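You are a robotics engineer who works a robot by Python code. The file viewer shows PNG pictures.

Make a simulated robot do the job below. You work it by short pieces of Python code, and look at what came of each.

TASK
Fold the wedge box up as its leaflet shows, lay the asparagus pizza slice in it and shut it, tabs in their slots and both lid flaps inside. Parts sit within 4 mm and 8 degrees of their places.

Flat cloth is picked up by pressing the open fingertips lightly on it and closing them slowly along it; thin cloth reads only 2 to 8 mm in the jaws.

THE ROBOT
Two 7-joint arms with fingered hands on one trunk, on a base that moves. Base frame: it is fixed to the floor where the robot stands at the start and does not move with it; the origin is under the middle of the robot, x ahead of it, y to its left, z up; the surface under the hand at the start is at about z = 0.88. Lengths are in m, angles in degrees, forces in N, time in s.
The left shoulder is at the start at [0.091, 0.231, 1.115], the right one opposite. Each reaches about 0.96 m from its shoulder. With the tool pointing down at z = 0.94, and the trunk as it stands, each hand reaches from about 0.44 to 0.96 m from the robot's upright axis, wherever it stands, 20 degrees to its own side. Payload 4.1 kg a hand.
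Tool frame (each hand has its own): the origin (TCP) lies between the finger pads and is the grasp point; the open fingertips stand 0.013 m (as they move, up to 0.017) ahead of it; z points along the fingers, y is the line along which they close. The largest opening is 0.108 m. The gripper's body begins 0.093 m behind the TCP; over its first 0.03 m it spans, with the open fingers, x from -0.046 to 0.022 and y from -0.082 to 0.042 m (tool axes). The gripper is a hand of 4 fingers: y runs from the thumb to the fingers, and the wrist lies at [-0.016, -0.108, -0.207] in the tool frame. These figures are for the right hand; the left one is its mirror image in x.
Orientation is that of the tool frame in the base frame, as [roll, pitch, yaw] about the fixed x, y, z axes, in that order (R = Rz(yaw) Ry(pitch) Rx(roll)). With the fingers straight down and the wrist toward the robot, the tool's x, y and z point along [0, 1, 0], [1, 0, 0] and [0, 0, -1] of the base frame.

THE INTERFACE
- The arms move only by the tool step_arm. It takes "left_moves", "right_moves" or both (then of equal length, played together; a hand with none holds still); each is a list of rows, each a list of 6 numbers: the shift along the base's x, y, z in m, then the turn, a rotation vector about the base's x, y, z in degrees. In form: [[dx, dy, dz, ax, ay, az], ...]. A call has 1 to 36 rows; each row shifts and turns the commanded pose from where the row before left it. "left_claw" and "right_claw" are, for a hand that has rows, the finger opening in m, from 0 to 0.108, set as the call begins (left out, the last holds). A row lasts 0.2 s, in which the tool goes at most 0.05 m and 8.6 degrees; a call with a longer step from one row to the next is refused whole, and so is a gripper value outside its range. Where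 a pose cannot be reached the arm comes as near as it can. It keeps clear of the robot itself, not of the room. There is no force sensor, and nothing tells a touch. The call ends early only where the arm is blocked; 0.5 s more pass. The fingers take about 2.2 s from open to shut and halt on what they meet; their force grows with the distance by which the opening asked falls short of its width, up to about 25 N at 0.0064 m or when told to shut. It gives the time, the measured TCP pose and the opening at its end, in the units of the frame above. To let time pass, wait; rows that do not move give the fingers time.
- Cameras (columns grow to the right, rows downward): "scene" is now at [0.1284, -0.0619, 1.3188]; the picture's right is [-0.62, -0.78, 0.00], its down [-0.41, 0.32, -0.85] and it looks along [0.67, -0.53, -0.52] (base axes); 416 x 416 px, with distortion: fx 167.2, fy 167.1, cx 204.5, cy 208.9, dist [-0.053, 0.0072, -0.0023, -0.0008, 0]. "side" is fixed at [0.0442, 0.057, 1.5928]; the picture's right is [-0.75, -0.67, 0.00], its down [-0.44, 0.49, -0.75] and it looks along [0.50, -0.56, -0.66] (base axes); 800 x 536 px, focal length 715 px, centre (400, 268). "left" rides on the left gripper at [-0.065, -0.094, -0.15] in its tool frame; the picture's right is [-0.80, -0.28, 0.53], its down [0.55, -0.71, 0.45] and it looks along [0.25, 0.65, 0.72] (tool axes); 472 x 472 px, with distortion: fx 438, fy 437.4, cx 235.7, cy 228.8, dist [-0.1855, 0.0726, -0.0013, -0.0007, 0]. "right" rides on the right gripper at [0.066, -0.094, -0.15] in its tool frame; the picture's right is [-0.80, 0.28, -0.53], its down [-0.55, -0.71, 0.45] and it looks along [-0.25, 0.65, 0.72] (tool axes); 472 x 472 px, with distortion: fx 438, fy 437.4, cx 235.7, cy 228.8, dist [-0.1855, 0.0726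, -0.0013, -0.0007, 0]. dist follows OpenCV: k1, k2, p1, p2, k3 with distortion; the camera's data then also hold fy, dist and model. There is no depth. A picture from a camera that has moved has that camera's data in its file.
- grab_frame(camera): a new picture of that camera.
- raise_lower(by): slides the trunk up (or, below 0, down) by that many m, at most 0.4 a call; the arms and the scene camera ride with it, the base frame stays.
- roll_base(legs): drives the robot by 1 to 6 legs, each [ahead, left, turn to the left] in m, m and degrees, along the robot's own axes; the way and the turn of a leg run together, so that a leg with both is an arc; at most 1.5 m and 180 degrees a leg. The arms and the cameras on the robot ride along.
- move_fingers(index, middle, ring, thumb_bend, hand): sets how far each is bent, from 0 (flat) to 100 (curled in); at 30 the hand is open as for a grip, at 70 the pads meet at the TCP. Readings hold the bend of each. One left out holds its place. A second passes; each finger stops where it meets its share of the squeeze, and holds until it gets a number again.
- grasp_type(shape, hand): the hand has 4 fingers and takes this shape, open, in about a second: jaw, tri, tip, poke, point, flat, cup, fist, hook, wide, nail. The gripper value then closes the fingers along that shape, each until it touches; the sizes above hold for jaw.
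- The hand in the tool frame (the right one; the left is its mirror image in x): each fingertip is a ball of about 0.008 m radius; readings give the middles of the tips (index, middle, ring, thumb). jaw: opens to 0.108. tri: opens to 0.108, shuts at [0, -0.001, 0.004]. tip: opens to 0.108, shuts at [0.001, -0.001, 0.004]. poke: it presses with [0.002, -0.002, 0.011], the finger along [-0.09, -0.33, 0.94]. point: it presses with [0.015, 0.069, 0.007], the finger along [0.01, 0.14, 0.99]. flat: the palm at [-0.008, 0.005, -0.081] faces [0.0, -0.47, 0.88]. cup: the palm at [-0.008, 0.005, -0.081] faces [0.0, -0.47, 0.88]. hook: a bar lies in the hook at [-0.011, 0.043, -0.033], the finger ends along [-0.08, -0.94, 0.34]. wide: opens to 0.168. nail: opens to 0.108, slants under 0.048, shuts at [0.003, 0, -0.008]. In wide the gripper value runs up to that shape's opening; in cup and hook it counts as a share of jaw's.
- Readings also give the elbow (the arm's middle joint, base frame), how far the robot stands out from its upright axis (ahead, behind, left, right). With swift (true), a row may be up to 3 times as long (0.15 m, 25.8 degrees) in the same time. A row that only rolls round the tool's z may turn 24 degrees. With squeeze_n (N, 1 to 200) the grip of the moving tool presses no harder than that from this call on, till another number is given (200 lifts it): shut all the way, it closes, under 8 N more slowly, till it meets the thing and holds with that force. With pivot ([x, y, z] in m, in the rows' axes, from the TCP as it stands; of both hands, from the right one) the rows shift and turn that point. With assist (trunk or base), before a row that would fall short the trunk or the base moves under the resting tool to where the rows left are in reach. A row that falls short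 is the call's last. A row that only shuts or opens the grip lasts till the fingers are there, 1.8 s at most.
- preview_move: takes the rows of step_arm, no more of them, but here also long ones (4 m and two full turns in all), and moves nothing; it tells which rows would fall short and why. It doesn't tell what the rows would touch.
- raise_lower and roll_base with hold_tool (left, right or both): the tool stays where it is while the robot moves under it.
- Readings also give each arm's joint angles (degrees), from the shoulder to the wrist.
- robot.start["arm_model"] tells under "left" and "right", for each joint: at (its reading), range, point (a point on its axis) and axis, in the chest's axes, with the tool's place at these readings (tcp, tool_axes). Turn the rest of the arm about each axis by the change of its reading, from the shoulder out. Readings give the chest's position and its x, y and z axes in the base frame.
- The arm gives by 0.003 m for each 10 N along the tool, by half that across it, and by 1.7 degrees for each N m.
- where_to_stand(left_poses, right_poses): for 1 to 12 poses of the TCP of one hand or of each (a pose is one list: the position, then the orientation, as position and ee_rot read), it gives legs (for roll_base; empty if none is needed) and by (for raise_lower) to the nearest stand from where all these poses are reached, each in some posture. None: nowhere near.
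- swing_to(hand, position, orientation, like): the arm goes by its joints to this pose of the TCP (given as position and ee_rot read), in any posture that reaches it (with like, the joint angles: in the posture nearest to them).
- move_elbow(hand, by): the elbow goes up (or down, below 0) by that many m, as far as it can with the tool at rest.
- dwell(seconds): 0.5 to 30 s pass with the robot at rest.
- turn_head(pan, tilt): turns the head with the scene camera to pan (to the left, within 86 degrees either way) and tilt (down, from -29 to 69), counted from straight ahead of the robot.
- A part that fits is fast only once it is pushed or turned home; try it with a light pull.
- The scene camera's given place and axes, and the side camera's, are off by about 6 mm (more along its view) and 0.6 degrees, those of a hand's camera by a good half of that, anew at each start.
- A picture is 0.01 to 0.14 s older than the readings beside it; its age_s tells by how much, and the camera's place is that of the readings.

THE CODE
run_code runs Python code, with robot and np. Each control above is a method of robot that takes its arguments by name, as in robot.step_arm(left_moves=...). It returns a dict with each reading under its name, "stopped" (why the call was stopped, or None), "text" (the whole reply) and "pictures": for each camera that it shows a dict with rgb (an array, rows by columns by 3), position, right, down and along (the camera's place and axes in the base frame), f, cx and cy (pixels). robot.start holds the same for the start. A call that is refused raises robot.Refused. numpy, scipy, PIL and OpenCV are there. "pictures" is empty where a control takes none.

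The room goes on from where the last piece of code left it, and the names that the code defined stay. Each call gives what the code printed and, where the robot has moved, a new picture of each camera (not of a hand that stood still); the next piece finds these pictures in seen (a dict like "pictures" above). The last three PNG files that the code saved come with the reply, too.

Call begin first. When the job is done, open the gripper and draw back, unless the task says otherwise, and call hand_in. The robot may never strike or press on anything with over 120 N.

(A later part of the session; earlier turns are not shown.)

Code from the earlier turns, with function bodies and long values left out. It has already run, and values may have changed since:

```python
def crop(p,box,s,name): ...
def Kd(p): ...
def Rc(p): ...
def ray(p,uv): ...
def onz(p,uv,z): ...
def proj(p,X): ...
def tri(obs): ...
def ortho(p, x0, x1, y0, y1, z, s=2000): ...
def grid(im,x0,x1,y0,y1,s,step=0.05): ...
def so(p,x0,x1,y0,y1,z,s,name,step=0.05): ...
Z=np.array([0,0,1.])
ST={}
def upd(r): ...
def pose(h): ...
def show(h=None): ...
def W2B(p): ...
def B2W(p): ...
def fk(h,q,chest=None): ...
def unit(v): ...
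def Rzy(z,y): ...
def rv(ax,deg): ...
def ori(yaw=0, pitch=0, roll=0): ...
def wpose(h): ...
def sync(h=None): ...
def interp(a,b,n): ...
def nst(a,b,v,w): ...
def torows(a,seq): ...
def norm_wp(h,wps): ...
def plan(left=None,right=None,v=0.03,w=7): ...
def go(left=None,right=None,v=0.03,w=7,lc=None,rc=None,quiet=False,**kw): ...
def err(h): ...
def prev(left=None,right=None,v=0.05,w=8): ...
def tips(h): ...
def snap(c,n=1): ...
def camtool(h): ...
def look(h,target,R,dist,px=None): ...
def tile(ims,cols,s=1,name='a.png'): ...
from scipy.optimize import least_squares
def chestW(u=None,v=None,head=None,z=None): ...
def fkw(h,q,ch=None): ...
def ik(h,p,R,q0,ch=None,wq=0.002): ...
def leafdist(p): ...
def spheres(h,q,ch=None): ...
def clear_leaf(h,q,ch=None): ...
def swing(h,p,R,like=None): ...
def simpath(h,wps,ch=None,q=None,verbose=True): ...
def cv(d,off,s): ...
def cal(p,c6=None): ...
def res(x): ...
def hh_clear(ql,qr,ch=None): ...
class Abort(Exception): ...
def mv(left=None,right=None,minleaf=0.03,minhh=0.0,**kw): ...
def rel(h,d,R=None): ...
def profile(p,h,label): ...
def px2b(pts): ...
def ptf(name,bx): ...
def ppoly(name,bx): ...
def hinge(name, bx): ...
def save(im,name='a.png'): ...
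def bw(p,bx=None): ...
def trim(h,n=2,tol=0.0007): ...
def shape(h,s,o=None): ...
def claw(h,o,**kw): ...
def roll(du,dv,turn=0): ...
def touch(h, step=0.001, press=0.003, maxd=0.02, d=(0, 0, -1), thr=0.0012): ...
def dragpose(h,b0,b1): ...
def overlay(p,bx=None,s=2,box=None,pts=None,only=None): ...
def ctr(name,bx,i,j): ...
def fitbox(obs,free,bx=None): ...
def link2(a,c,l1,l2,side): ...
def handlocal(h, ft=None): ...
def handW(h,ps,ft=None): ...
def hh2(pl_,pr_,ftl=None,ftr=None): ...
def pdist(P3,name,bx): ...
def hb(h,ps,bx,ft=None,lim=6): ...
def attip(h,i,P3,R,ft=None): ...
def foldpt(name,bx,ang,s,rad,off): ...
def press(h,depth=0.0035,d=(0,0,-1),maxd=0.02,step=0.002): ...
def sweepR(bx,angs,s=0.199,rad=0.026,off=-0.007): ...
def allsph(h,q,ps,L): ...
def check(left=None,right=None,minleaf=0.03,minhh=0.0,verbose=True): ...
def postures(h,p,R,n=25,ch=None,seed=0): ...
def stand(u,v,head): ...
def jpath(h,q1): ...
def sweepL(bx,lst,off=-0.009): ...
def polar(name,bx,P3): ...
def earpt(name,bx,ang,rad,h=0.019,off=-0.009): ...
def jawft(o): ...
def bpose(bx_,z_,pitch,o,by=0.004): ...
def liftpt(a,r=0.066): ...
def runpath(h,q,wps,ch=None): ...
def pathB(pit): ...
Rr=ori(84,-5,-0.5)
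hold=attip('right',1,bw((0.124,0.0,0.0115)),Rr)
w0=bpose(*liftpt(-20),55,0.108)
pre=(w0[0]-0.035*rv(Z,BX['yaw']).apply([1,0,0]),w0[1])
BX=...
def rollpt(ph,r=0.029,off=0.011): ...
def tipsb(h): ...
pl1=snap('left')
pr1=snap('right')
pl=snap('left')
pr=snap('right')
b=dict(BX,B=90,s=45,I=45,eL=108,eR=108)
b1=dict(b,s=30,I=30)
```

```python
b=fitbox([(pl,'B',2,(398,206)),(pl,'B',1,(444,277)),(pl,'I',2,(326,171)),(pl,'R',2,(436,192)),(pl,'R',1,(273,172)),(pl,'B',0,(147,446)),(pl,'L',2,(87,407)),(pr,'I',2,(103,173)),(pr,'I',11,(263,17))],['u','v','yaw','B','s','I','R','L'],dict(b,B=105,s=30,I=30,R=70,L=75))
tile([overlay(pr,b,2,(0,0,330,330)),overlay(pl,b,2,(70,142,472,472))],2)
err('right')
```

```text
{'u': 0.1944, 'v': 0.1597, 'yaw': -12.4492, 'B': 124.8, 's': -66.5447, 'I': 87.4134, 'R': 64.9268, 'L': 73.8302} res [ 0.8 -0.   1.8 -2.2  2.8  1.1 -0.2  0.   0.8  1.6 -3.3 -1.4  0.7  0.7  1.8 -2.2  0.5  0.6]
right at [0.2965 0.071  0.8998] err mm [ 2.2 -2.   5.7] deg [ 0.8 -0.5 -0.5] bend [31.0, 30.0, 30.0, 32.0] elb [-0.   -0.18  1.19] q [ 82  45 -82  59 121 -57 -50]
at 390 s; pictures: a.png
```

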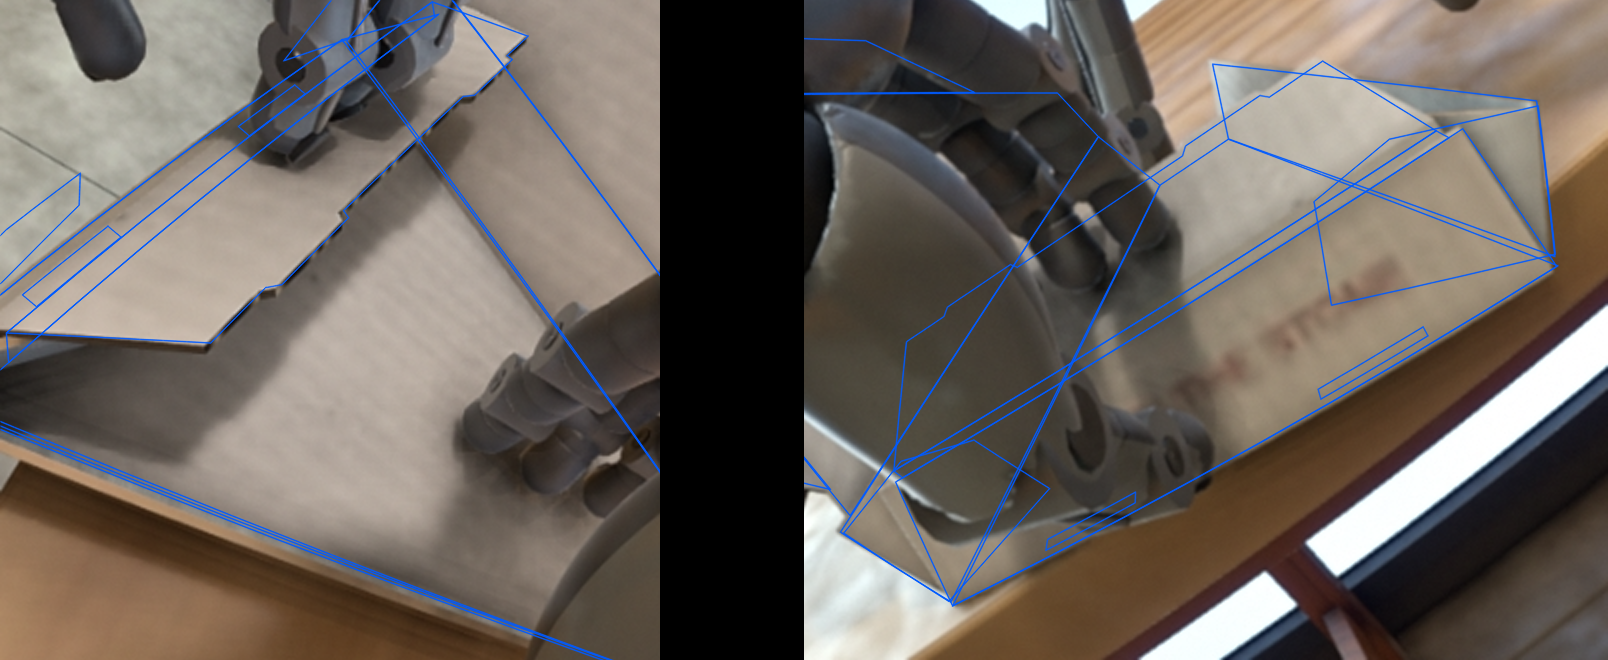

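```python
def fitbox(obs,free,bx=None,tie=None):
    bx=dict(bx or BX)
    def pt(n,i,b): return ppoly(n,b)[i] if np.isscalar(i) else ctr(n,b,*i)
    def mk(x):
        b=dict(bx);b.update(zip(free,[float(v) for v in x]))
        if tie: b['I']=b['s']
        return b
    def f(x):
        b=mk(x);return np.concatenate([proj(cal(p),pt(n,i,b))[0]-np.array(uv) for p,n,i,uv in obs])
    s=least_squares(f,[bx.get(k,0) for k in free],x_scale=[0.002 if k in('u','v','z') else 1 for k in free]);bx=mk(np.round(s.x,4));print({k:bx[k] for k in free},'res',np.round(s.fun,1));return bx
b=fitbox([(pl,'B',2,(398,206)),(pl,'B',1,(444,277)),(pl,'I',2,(326,171)),(pl,'R',2,(436,192)),(pl,'R',1,(273,172)),(pl,'B',0,(147,446)),(pl,'L',2,(87,407)),(pr,'I',2,(103,173)),(pr,'I',11,(263,17))],['u','v','yaw','B','s','R','L'],dict(b,B=115,s=12),tie=True)
BX.update(u=b['u'],v=b['v'],yaw=b['yaw'])
def tob(X): R,t=ptf('base',BX);return (np.array(X)-t)@R
print(tob(ppoly('B',b)[2]),tob(ppoly('I',b)[[2,11]]));print(tob(tri([(cal(pl),(326,171)),(cal(pr),(103,173))])[0]));print(tipsb('left'))
```

```text
{'u': 0.1943, 'v': 0.16, 'yaw': -12.5058, 'B': 110.1404, 's': 21.4891, 'R': 64.6574, 'L': 74.4396} res [ 2.  -1.4  1.5 -1.7  2.5  1.5 -0.2  0.4  0.9  1.6 -3.6 -1.3  0.6  0.6  2.1 -2.4  0.8  0.7]
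[ 0.0125 -0.0862  0.0341] [[ 0.0465 -0.0689  0.0535]
 [ 0.0465  0.0687  0.0535]]
[ 0.0468 -0.0692  0.0541]
[[ 0.0248 -0.0168  0.053 ]
 [ 0.0261  0.0015  0.0534]
 [ 0.0231  0.0187  0.0561]
 [-0.0224 -0.0047  0.0238]]
at 390 s; pictures: none, as the robot has not moved
```

```python
go(left=[bpose(0.036,0.056,31,0.048)],lc=0.048,v=0.003,w=2,quiet=True);print(tipsb('left')[[0,1,3]].round(4).tolist())
go(left=[bpose(0.046,0.060,29,0.054)],lc=0.054,v=0.003,w=2,quiet=True);print(tipsb('left')[[0,1,3]].round(4).tolist())
pl1=snap('left');pr1=snap('right')
for x_,z_,p_ in((0.045,0.053,27),(0.043,0.046,23)):
    go(left=[bpose(x_,z_,p_,0.054)],v=0.002,w=2);print(tipsb('left')[[0,1,3]].round(4).tolist())
pl=snap('left');pr=snap('right');b2=dict(b,B=100,s=42,I=42,R=78,L=80)
tile([overlay(pr1,b,1.3),overlay(pl1,b,1.3),overlay(pr,b2,1.3),overlay(pl,b2,1.3)],2)
```

```text
[[0.0361, -0.0148, 0.0569], [0.0351, 0.0032, 0.0576], [-0.0215, -0.0026, 0.0241]]
[[0.0465, -0.0149, 0.0608], [0.046, 0.0038, 0.0629], [-0.0157, -0.0026, 0.0289]]
left at [0.2038 0.1512 0.9264] err mm [-0.8 -0.3  5.5] deg [-0.  -1.1 -0.1] bend [50.0, 48.0, 50.0, 51.0] elb [-0.15  0.5   1.11] q [ 76  28 -90  94   6 -54  94]
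[[0.0438, -0.0142, 0.0595], [0.0465, 0.0029, 0.0609], [-0.0186, -0.0029, 0.0277]]
left at [0.2033 0.1512 0.9256] err mm [ 1.5 -0.9  9.3] deg [ 0.2 -1.9 -0.2] bend [49.0, 47.0, 50.0, 51.0] elb [-0.14  0.5   1.12] q [ 78  28 -90  95  12 -54  92]
[[0.0443, -0.0147, 0.0564], [0.0469, 0.0027, 0.0581], [-0.0201, -0.0028, 0.0286]]
at 394 s; pictures: scene, left, side, a.png
```

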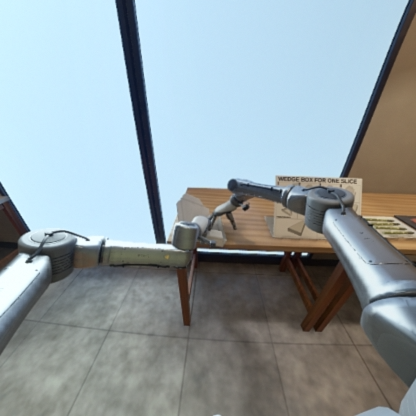

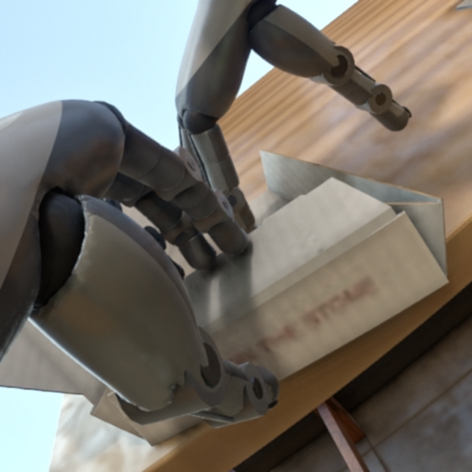

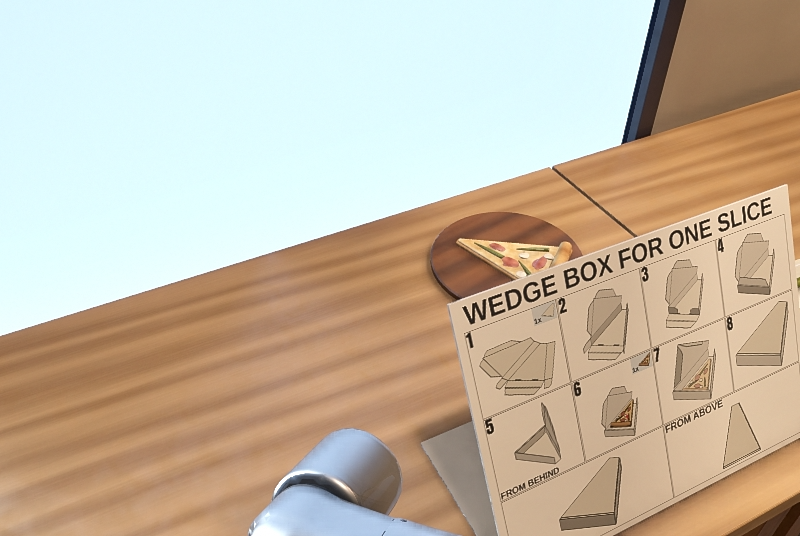

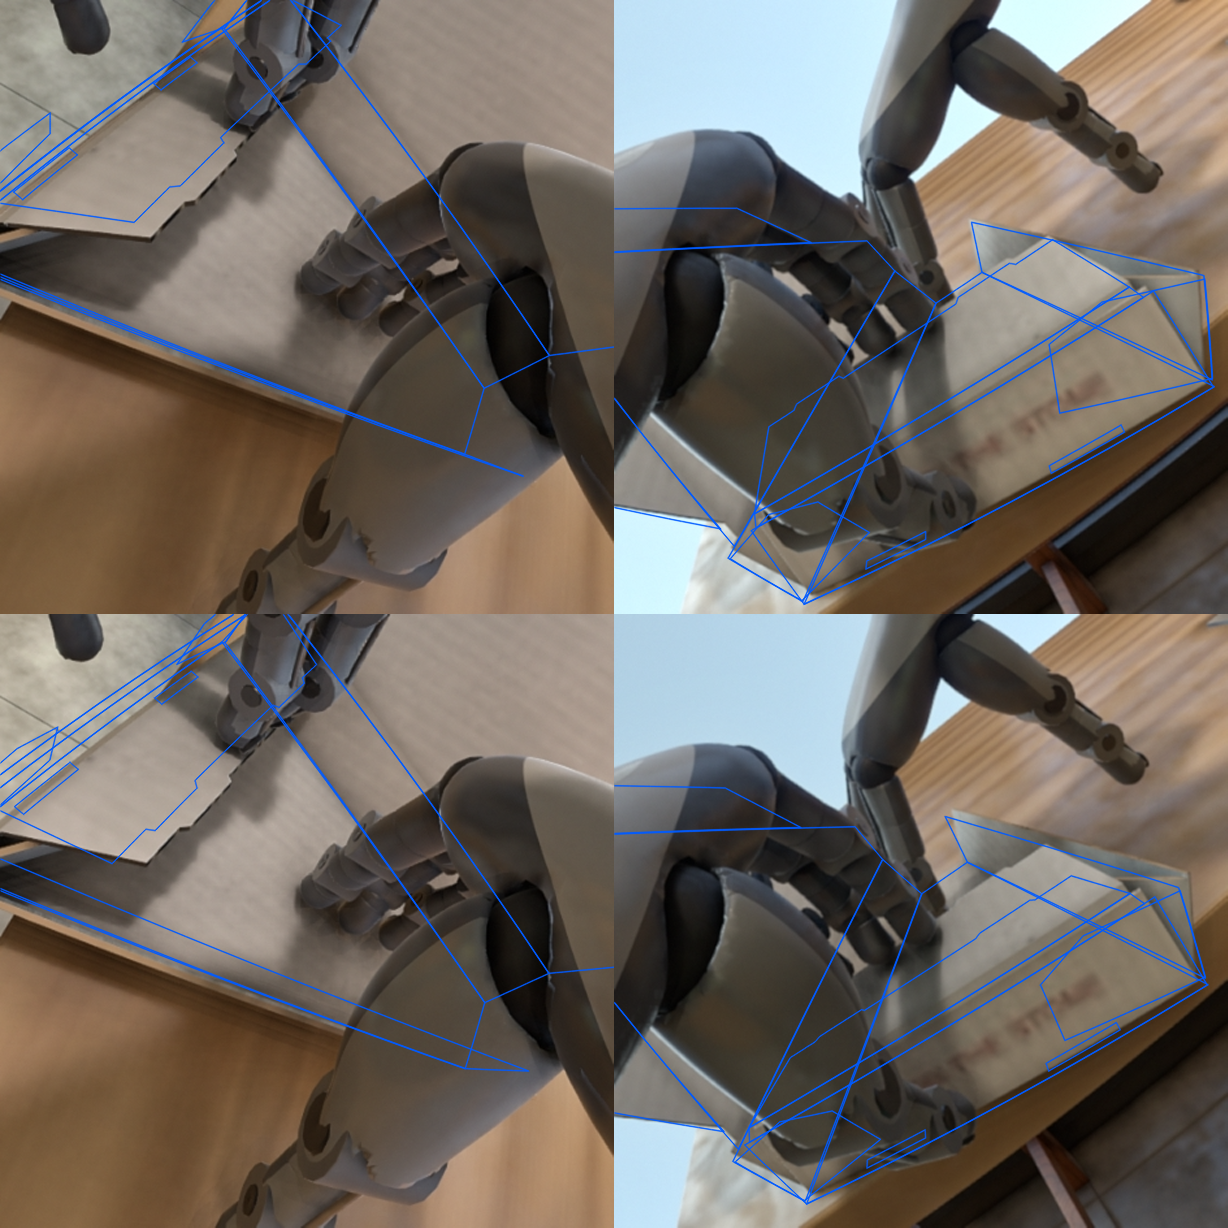

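```python
b=fitbox([(pl,'B',2,(404,211)),(pl,'B',1,(449,280)),(pl,'I',2,(332,177)),(pl,'R',2,(442,198)),(pl,'R',1,(260,149)),(pl,'B',0,(153,446)),(pl,'L',2,(90,412)),(pr,'I',2,(113,191))],['u','v','yaw','B','s','R','L'],b,tie=True)
print(tob(ppoly('B',b)[2]),tob(ppoly('I',b)[[2,11]]))
def sd(P3,name,bx): R,t=ptf(name,bx);return ((P3-t)@R)[:,2]
for e in('eR','eL'):
    for ang in(110,120,130,140,150):
        Q=ppoly(e,dict(b,**{e:ang}));print(e,ang,'to B',(sd(Q,'B',b)*1000).round(1),'to I',(sd(Q,'I',b)*1000).round(1),tob(Q[2]))
tile([overlay(pr,None,3,(0,50,230,300)),overlay(pl,None,3,(242,100,472,350))],2)
```

```text
{'u': 0.1996, 'v': 0.1595, 'yaw': -12.721, 'B': 107.7183, 's': 27.6954, 'R': 65.7524, 'L': 76.2309} res [ 2.1 -1.3  0.1 -0.7  1.8  0.  -0.6  0.2  1.5  1.1 -5.  -1.2  0.8  1.2  1.3 -0.8]
[ 0.016  -0.0856  0.0346] [[ 0.0525 -0.0684  0.0482]
 [ 0.0531  0.0692  0.0482]]
eR 110 to B [ 1.6 -2.8 -4.9 -4.8 -1.7] to I [31.6  4.4 -6.3 -4.2 15.3] [ 0.0136 -0.0696  0.0429]
eR 120 to B [ 1.6 -2.8  0.6  3.8  6.9] to I [31.6  4.4 -3.6 -0.1 19.4] [ 0.0191 -0.07    0.0419]
eR 130 to B [ 1.6 -2.8  6.1 12.2 15.4] to I [31.6  4.4 -0.8  4.3 23.8] [ 0.0243 -0.0712  0.0405]
eR 140 to B [ 1.6 -2.8 11.2 20.2 23.4] to I [31.6  4.4  2.3  9.  28.6] [ 0.0292 -0.0734  0.0388]
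eR 150 to B [ 1.6 -2.8 16.  27.6 30.8] to I [31.6  4.4  5.4 13.9 33.4] [ 0.0335 -0.0763  0.0368]
eL 110 to B [ 0.9 -7.1 -8.4 -6.7 -1.5] to I [31.8  1.4 -5.8 -0.4 19.4] [0.0098 0.0651 0.0412]
eL 120 to B [ 0.9 -7.1 -3.2  1.6  6.9] to I [31.8  1.4 -3.8  2.7 22.5] [0.0152 0.0657 0.0407]
eL 130 to B [ 0.9 -7.1  1.9  9.6 15.1] to I [31.8  1.4 -1.7  6.1 25.9] [0.0204 0.0671 0.0401]
eL 140 to B [ 0.9 -7.1  6.8 17.2 22.9] to I [31.8  1.4  0.5  9.5 29.5] [0.0252 0.0694 0.0392]
eL 150 to B [ 0.9 -7.1 11.2 24.2 29.9] to I [31.8  1.4  2.7 13.  33. ] [0.0295 0.0725 0.0382]
at 394 s; pictures: a.png
```

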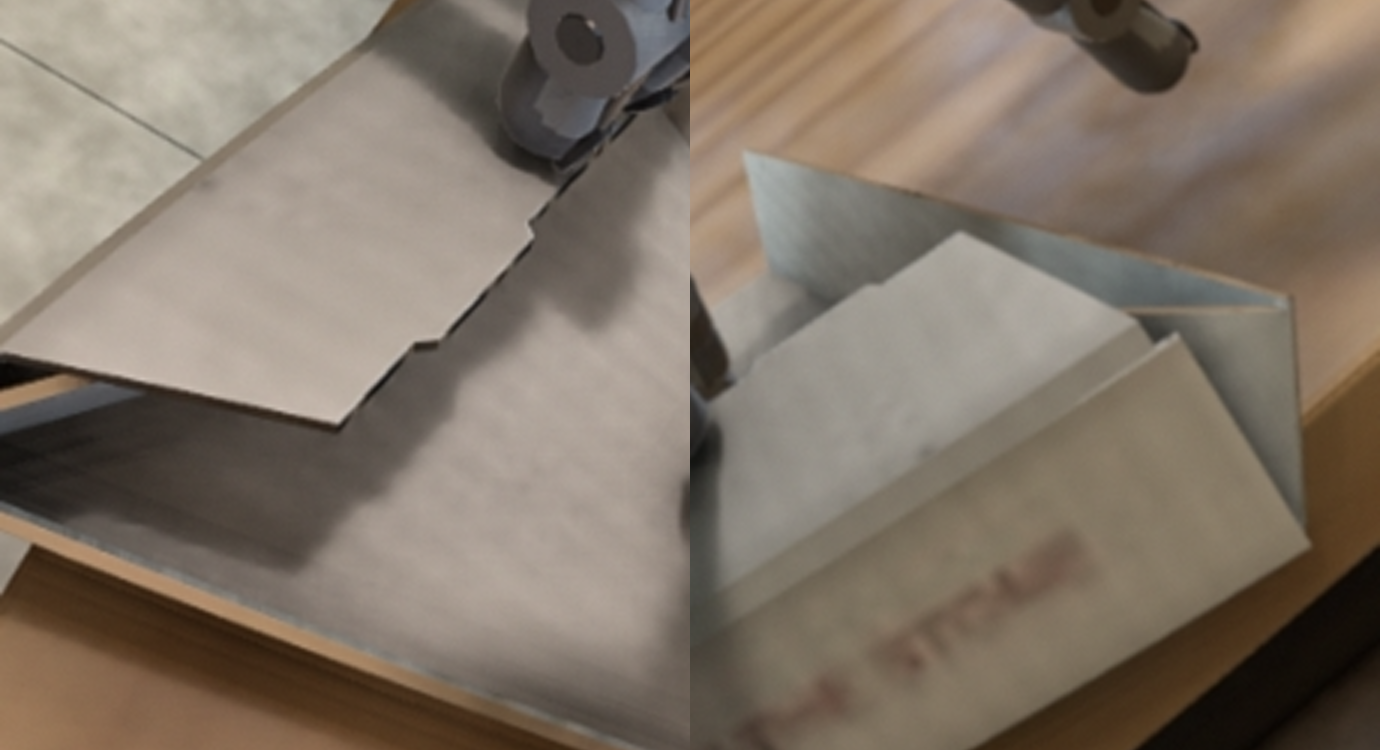

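```python
BX.update(u=b['u'],v=b['v'],yaw=b['yaw'])
print(tipsb('left')[[0,1,3]].round(4).tolist())
for x_,z_ in((0.042,0.056),(0.043,0.062),(0.043,0.067)):
    go(left=[bpose(x_,z_,23,0.054)],v=0.002,w=2,quiet=True);print(tipsb('left')[[0,1,3]].round(4).tolist())
err('left');err('right')
pl=snap('left');pr=snap('right');b2=dict(BX,B=97,s=22,I=22,R=82,L=84,eL=115,eR=115)
tile([overlay(pr,b2,2,(0,0,330,330),only=['B','I','R','base']),overlay(pl,b2,2,(70,120,472,450),only=['B','I','R','base'])],2)
```

```text
[[0.0391, -0.0152, 0.0564], [0.0416, 0.0022, 0.0581], [-0.0254, -0.0035, 0.0286]]
[[0.0412, -0.0173, 0.0585], [0.0368, 0.0017, 0.0557], [-0.0229, -0.0038, 0.0318]]
[[0.0438, -0.016, 0.0601], [0.0423, 0.0033, 0.0612], [-0.0226, -0.003, 0.0349]]
[[0.0424, -0.0152, 0.0667], [0.0433, 0.0041, 0.0674], [-0.0218, -0.0027, 0.0411]]
left at [0.2074 0.1512 0.9372] err mm [ 0.3 -0.4 -0.1] deg [ 0.2 -0.3 -0.1] bend [50.0, 50.0, 50.0, 51.0] elb [-0.14  0.5   1.14] q [ 81  28 -90  95  16 -53  91]
right at [0.2962 0.071  0.8998] err mm [ 2.  -2.   5.7] deg [ 0.9 -0.6 -0.3] bend [31.0, 30.0, 30.0, 32.0] elb [-0.   -0.18  1.19] q [ 82  46 -82  60 121 -57 -50]
at 398 s; pictures: scene, left, side, a.png
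```

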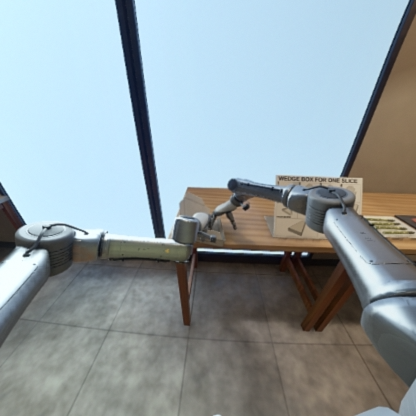

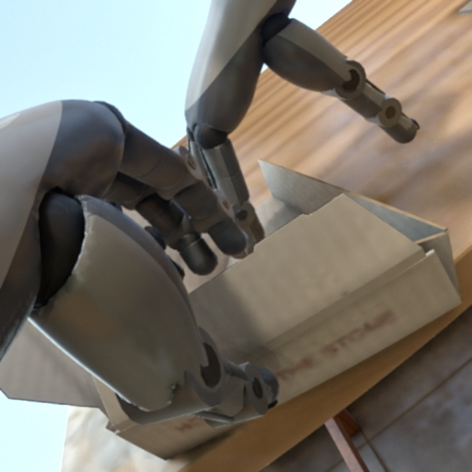

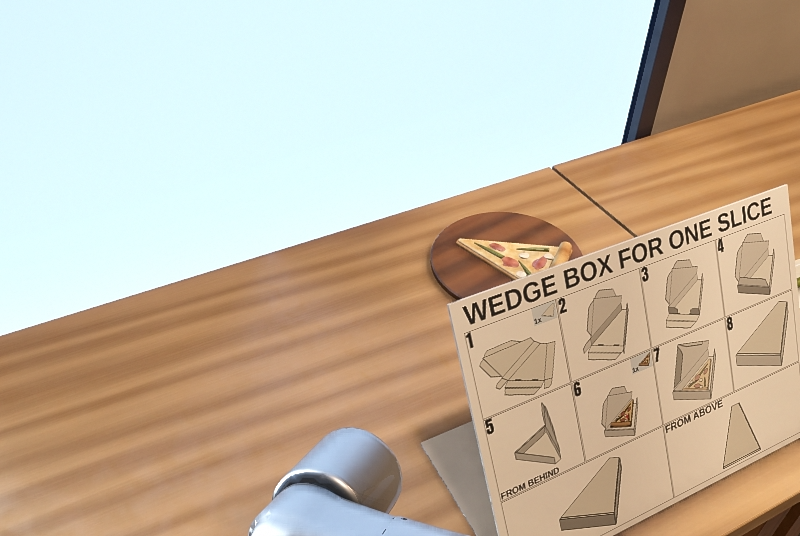

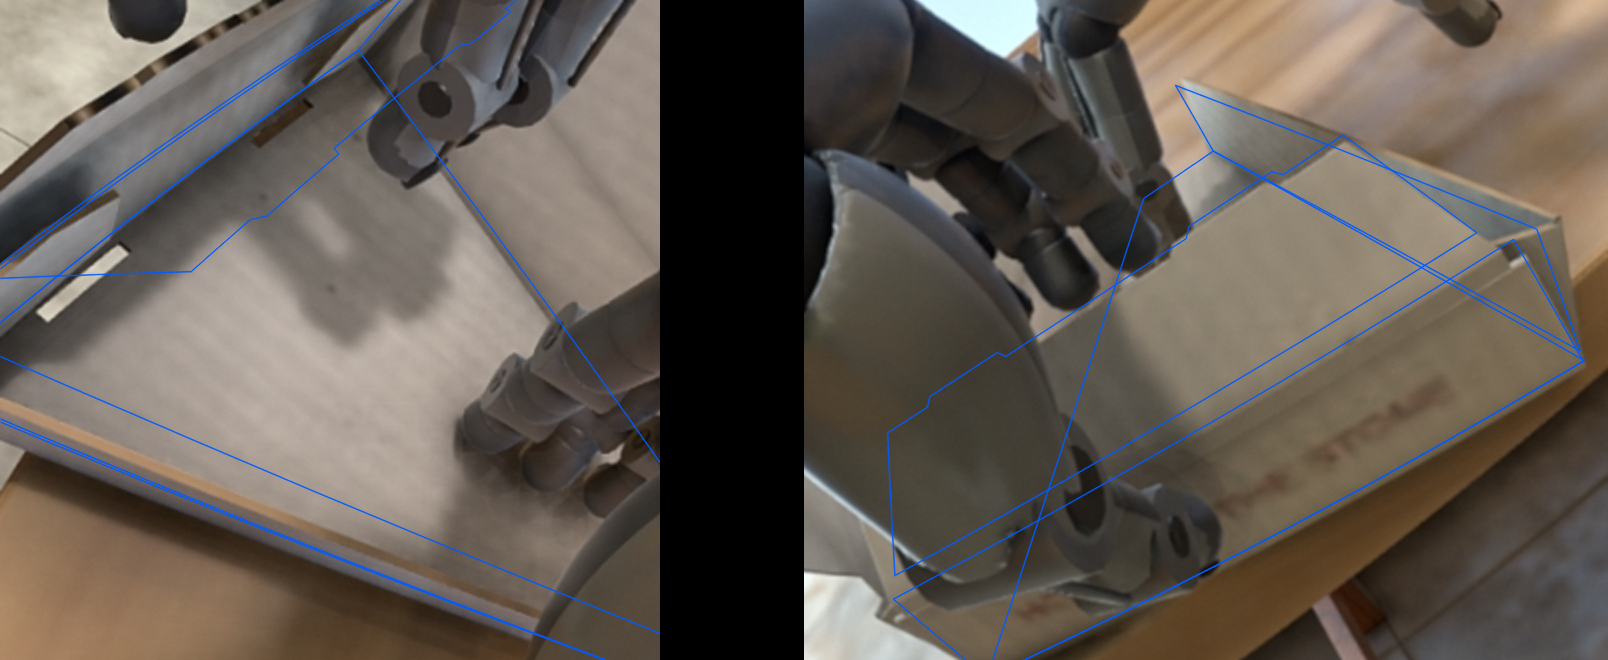

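```python
go(left=rel('left',(0,0,0.04)),v=0.006,quiet=True)
t=look('left',bw((0.02,-0.01,0.02)),ori(-10,-5),0.30,px=(345,290))
mv(left=[rel('left',(-0.03,0,0.03)),t]);claw('left',0.108)
pl=snap('left');pr=snap('right');b2=dict(BX,B=80,s=10,I=10,R=76,L=80,eL=110,eR=110)
tile([overlay(pr,b2,2,(0,0,330,330),only=['B','I','R','base']),overlay(pl,b2,2,(120,90,472,450),only=['B','I','R','base','L'])],2)
```

```text
left at [0.1875 0.1816 1.0172] err mm [-0.1  1.2 -0.5] deg [-0.  -0.2 -0.3] bend [50.0, 50.0, 50.0, 51.0] elb [-0.13  0.47  1.27] q [100  30 -88  89  74 -60  64]
at 405 s; pictures: scene, left, side, a.png
```

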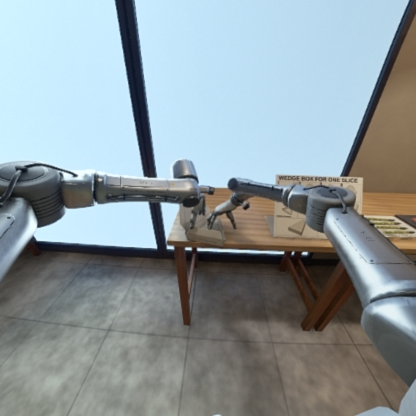

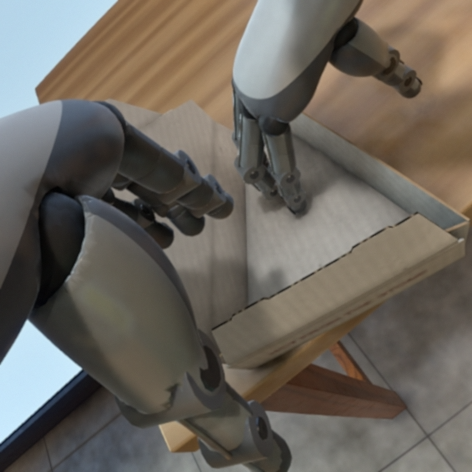

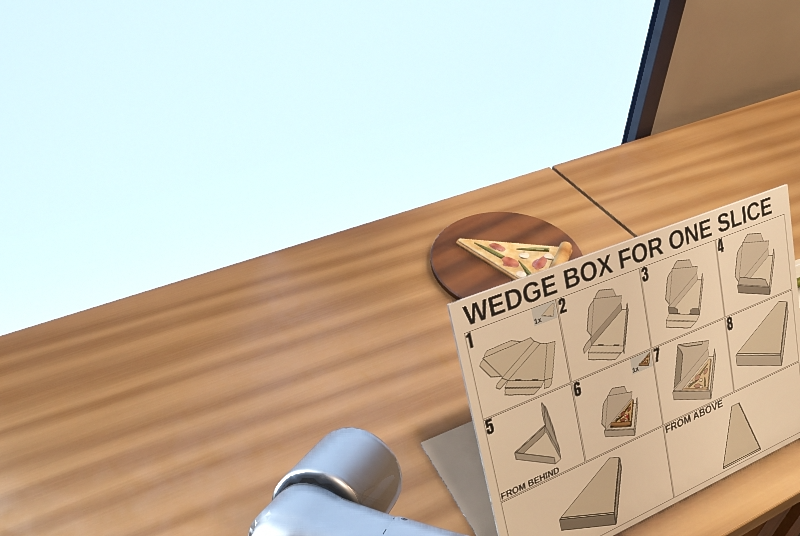

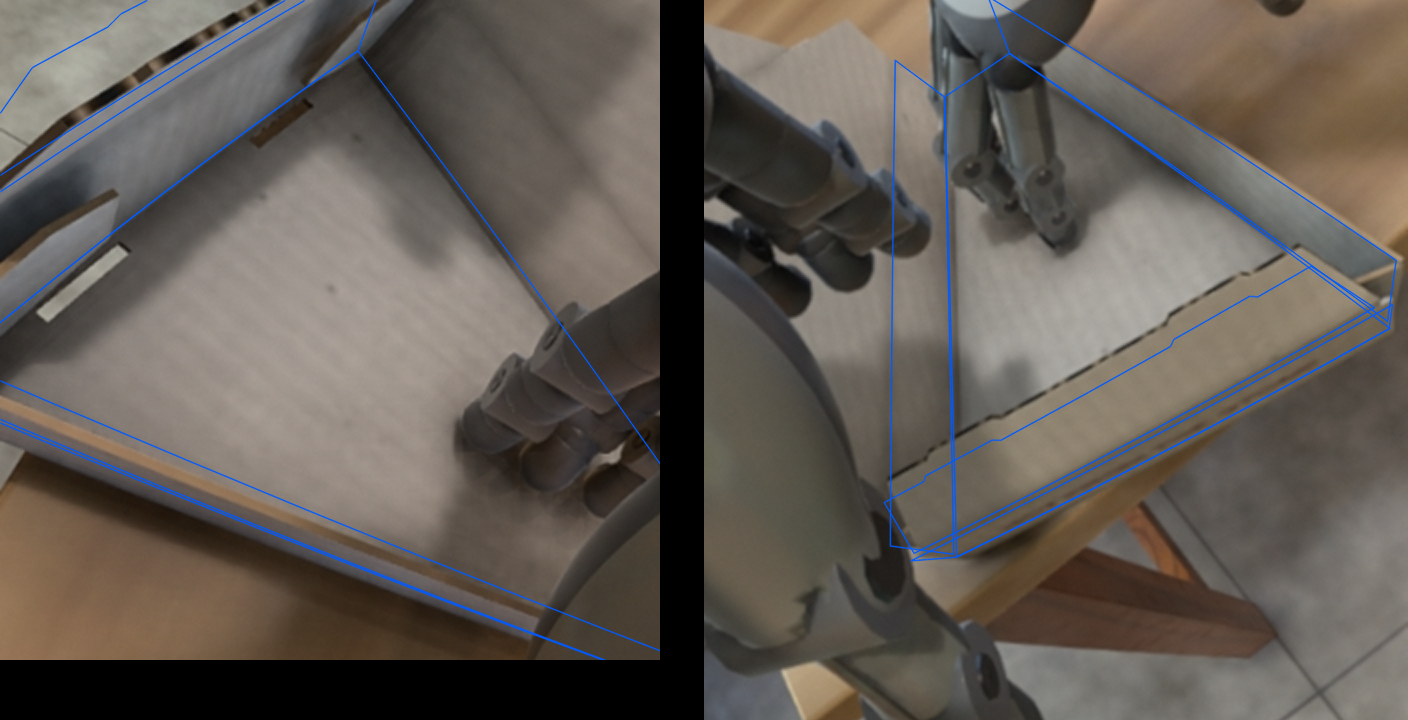

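```python
b=fitbox([(pl,'I',2,(418,213)),(pl,'I',11,(212,331)),(pl,'B',2,(463,239)),(pl,'R',2,(469,219)),(pr,'sl1',(0,3),(155,51)),(pr,'sl2',(0,3),(63,123)),(pr,'sl2',(1,2),(21,158)),(pr,'I',2,(30,62))],['u','v','yaw','B','s','R'],b2,tie=True)
BX.update(u=b['u'],v=b['v'],yaw=b['yaw'],R=b['R'],L=80,B=b['B'],s=b['s'],I=b['s'],eL=110,eR=110)
E0=tob(ppoly('I',BX)[[2,11]]).mean(0);print(E0)
def edgeE(B,ph): return tob(ppoly('I',dict(BX,B=B,s=ph/2,I=ph/2))[[2,11]]).mean(0)[[0,2]]
def hookpose(E,pit,o=0.108,a=0.005,gap=0.009):
    sg=np.radians(np.interp(o,[0.02,0.108],[110,84])-pit);c=np.array(E)+gap*np.array([np.sin(sg),np.cos(sg)])+a*np.array([np.cos(sg),-np.sin(sg)])
    return bpose(c[0],c[1],pit,o,by=0.0)
HP=[(BX['B'],2*BX['s'],68),(85,36,68),(86,48,65),(87,60,61),(88,75,55),(88,90,48)]
for B_,ph,pit in HP:
    w=hookpose(edgeE(B_,ph),pit);print(B_,ph,edgeE(B_,ph),hb('left',w,dict(BX,B=B_,s=ph/2,I=ph/2),ft=jawft(0.108),lim=8),hh2(w,wpose('right'),jawft(0.108)))
w0=hookpose(E0[[0,2]],68);up=(w0[0]+[0,0,0.012],w0[1]);back=(w0[0]+rv(Z,BX['yaw']).apply([-0.05,0,0.05]),w0[1])
mid=(np.array([0.08,0.19,1.04]),ori(-12,30))
check(left=[mid,back,up]+[hookpose(edgeE(B_,ph),pit) for B_,ph,pit in HP])
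```

```text
{'u': 0.1986, 'v': 0.1575, 'yaw': -12.1663, 'B': 80.2429, 's': 16.2522, 'R': 76.777} res [ 1.3 -2.5 -0.5 -1.2  3.8  0.2 -1.1 -1.1 -0.4 -1.1  0.7 -0.9  1.  -0.9  0.8 -1.6]
[ 0.0077 -0.0001  0.0725]
80.2429 32.5044 [0.0077 0.0725] {'I': {'f2tip': 1, 'f0tip': 2, 'f1tip': 2}} (67, 'f0tip', 'f0p')
85 36 [0.0156 0.0706] {'I': {'f2tip': 1, 'f0tip': 2, 'f1tip': 2}} (59, 'f0tip', 'f0p')
86 48 [0.023  0.0657] {'I': {'f2tip': 1, 'f0tip': 2, 'f1tip': 2}} (51, 'f0tip', 'f0p')
87 60 [0.0292 0.0596] {'I': {'f2tip': 1, 'f0tip': 2, 'f1tip': 2}} (45, 'f0tip', 'f0p')
88 75 [0.0345 0.0505] {'I': {'f2tip': 1, 'f0tip': 2, 'f1tip': 2}} (38, 'f1tip', 'f0p')
88 90 [0.0365 0.0413] {'I': {'f2tip': 1, 'f0tip': 2, 'f1tip': 2}} (36, 'f1tip', 'f0m')
check ok leaf 0.303 hh 0.035 ik 0.0 {'left': [69, 25, -98, 86, -31, -57, 121]}
at 405 s; pictures: scene, side
```

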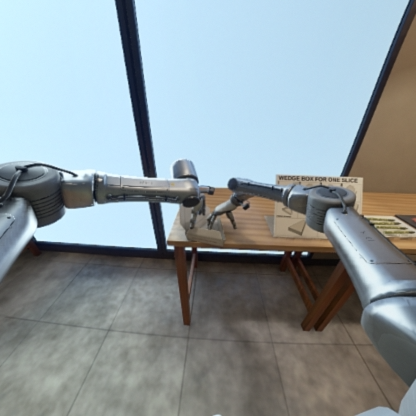

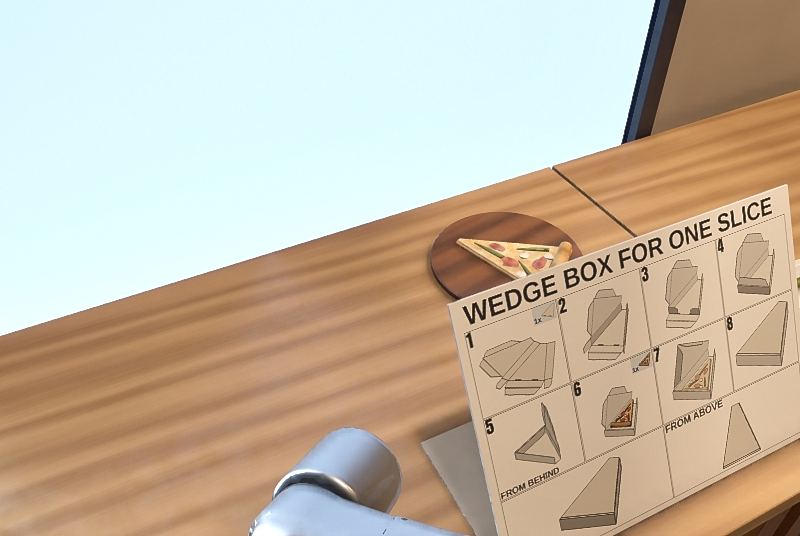

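```python
def hookpose(E,pit,o=0.108,a=0.008,gap=0.009):
    sg=np.radians(np.interp(o,[0.02,0.108],[110,84])-pit);c=np.array(E)+gap*np.array([np.sin(sg),np.cos(sg)])+a*np.array([np.cos(sg),-np.sin(sg)])
    return c
c0=hookpose(E0[[0,2]],68)
w0=bpose(*c0,68,0.108,by=0);up=(w0[0]+[0,0,0.012],w0[1])
mv(left=[mid,back,up],v=0.02);trim('left');print(c0,tipsb('left')[:3].round(4).tolist())
OFF=np.zeros(2)
def servo(c,pit,o,n=2,gain=0.7,lim=0.014,lc=None,by=0.0):
    global OFF
    for i in range(n):
        go(left=bpose(*(np.array(c)+OFF),pit,o,by=by),v=0.002,w=1.5,quiet=True,lc=lc if i==0 else None)
        if lc is not None and i==0: upd(robot.dwell(seconds=0.5))
        t=tipsb('left');m=t[:2].mean(0)[[0,2]];e=np.array(c)-m
        OFF=OFF+gain*e;nn=np.linalg.norm(OFF)
        if nn>lim: OFF*=lim/nn
        if np.linalg.norm(e)<0.0015: break
    print('want',np.round(c,4),'got',m.round(4),'off',(OFF*1000).round(1),'thumb',t[3].round(4),ST['left_bend'])
servo(c0,68,0.108,n=1,gain=0)
pl1=snap('left');pr1=snap('right')
for B_,ph,pit in[(84,36,68),(85,42,67),(86,48,65)]: servo(hookpose(edgeE(B_,ph),pit),pit,0.108)
pl=snap('left');pr=snap('right');b2=dict(BX,B=86,s=24,I=24);ON=['B','I','R','base']
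tile([overlay(pr1,BX,1.8,(0,0,330,330),only=ON),overlay(pl1,BX,1.8,(130,100,460,430),only=ON),overlay(pr,b2,1.8,(0,0,330,330),only=ON),overlay(pl,b2,1.8,(130,100,460,430),only=ON)],2)
```

```text
left at [0.186  0.1505 0.9155] err mm [-1.3  0.9  0.4] deg [ 0.2 -0.4 -0. ] bend [31.0, 30.0, 30.0, 32.0] elb [-0.17  0.49  1.02] q [ 65  24 -97  80 -56 -67 133]
[0.0178 0.079 ] [[0.0176, -0.0188, 0.0904], [0.0184, -0.0002, 0.093], [0.0148, 0.0165, 0.0938]]
want [0.0178 0.079 ] got [0.0191 0.0821] off [0. 0.] thumb [-0.0282 -0.0029 -0.0324] [29.0, 30.0, 30.0, 32.0]
want [0.0246 0.0773] got [0.0249 0.0784] off [-0.3 -0.8] thumb [-0.023  -0.0031 -0.0349] [31.0, 30.0, 30.0, 32.0]
want [0.0292 0.0748] got [0.0291 0.0747] off [-0.2 -0.7] thumb [-0.0192 -0.0029 -0.0388] [30.0, 30.0, 30.0, 32.0]
want [0.0335 0.0717] got [0.0331 0.0696] off [0.3 2.2] thumb [-0.0194 -0.0029 -0.0379] [34.0, 30.0, 30.0, 32.0]
at 415 s; pictures: scene, left, side, a.png
```

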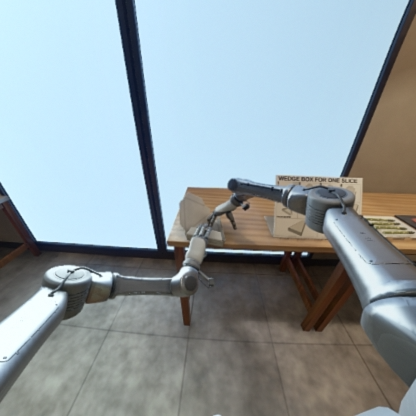

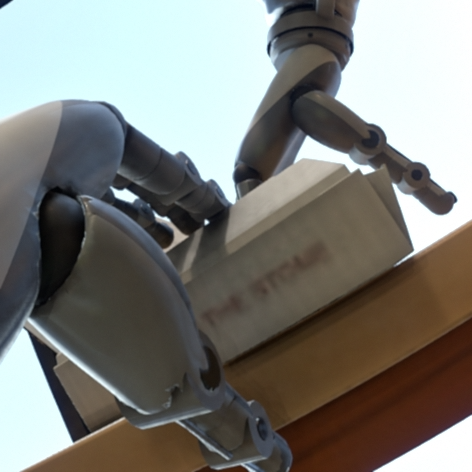

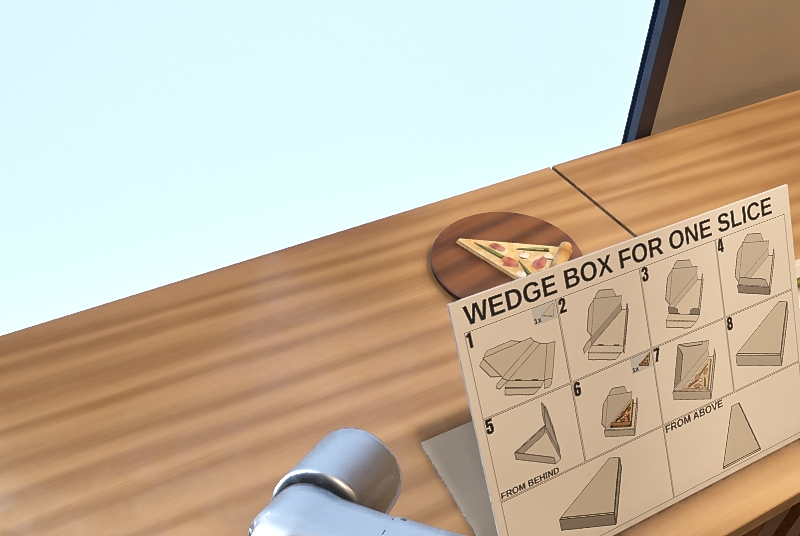

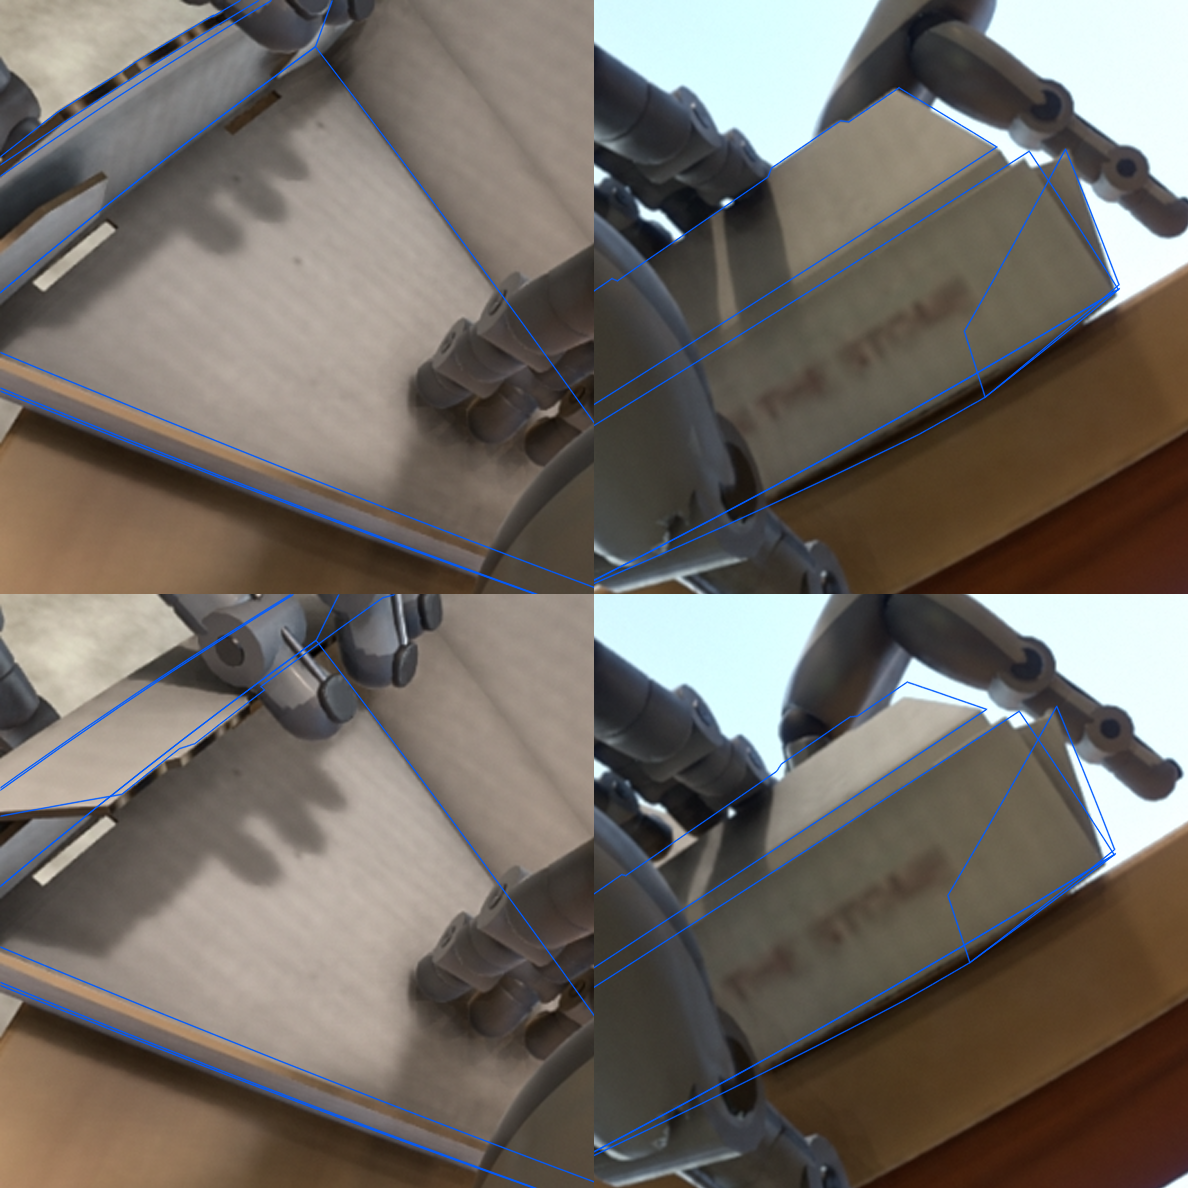

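```python
for B_,ph,pit in[(86,56,63),(87,64,60),(87,72,56)]: servo(hookpose(edgeE(B_,ph),pit),pit,0.108)
pl1=snap('left');pr1=snap('right')
for B_,ph,pit,a_ in[(88,80,52,0.007),(88,88,48,0.006)]: servo(hookpose(edgeE(B_,ph),pit,a=a_),pit,0.108)
pl=snap('left');pr=snap('right');b1=dict(BX,B=87,s=36,I=36,R=80);b2=dict(BX,B=88,s=44,I=44,R=84)
tile([overlay(pr1,b1,1.8,(0,0,330,330),only=ON),overlay(pl1,b1,1.8,(130,100,460,430),only=ON),overlay(pr,b2,1.8,(0,0,330,330),only=ON),overlay(pl,b2,1.8,(130,100,460,430),only=ON)],2)
```

```text
want [0.0373 0.0676] got [0.0392 0.0689] off [0.3 1.7] thumb [-0.0167 -0.004  -0.0363] [35.0, 30.0, 30.0, 32.0]
want [0.0415 0.0624] got [0.0425 0.0632] off [-0.4  1.1] thumb [-0.0196 -0.0053 -0.0408] [33.0, 30.0, 30.0, 32.0]
want [0.0442 0.0571] got [0.0424 0.0565] off [0.8 3. ] thumb [-0.0257 -0.0024 -0.0409] [35.0, 30.0, 30.0, 32.0]
want [0.0461 0.0514] got [0.0473 0.0519] off [0.3 1.1] thumb [-0.0277 -0.0033 -0.0415] [34.0, 30.0, 30.0, 32.0]
want [0.0465 0.0463] got [0.0461 0.0462] off [0.6 1.2] thumb [-0.0356 -0.0027 -0.0419] [34.0, 30.0, 30.0, 32.0]
at 422 s; pictures: scene, left, side, a.png
```

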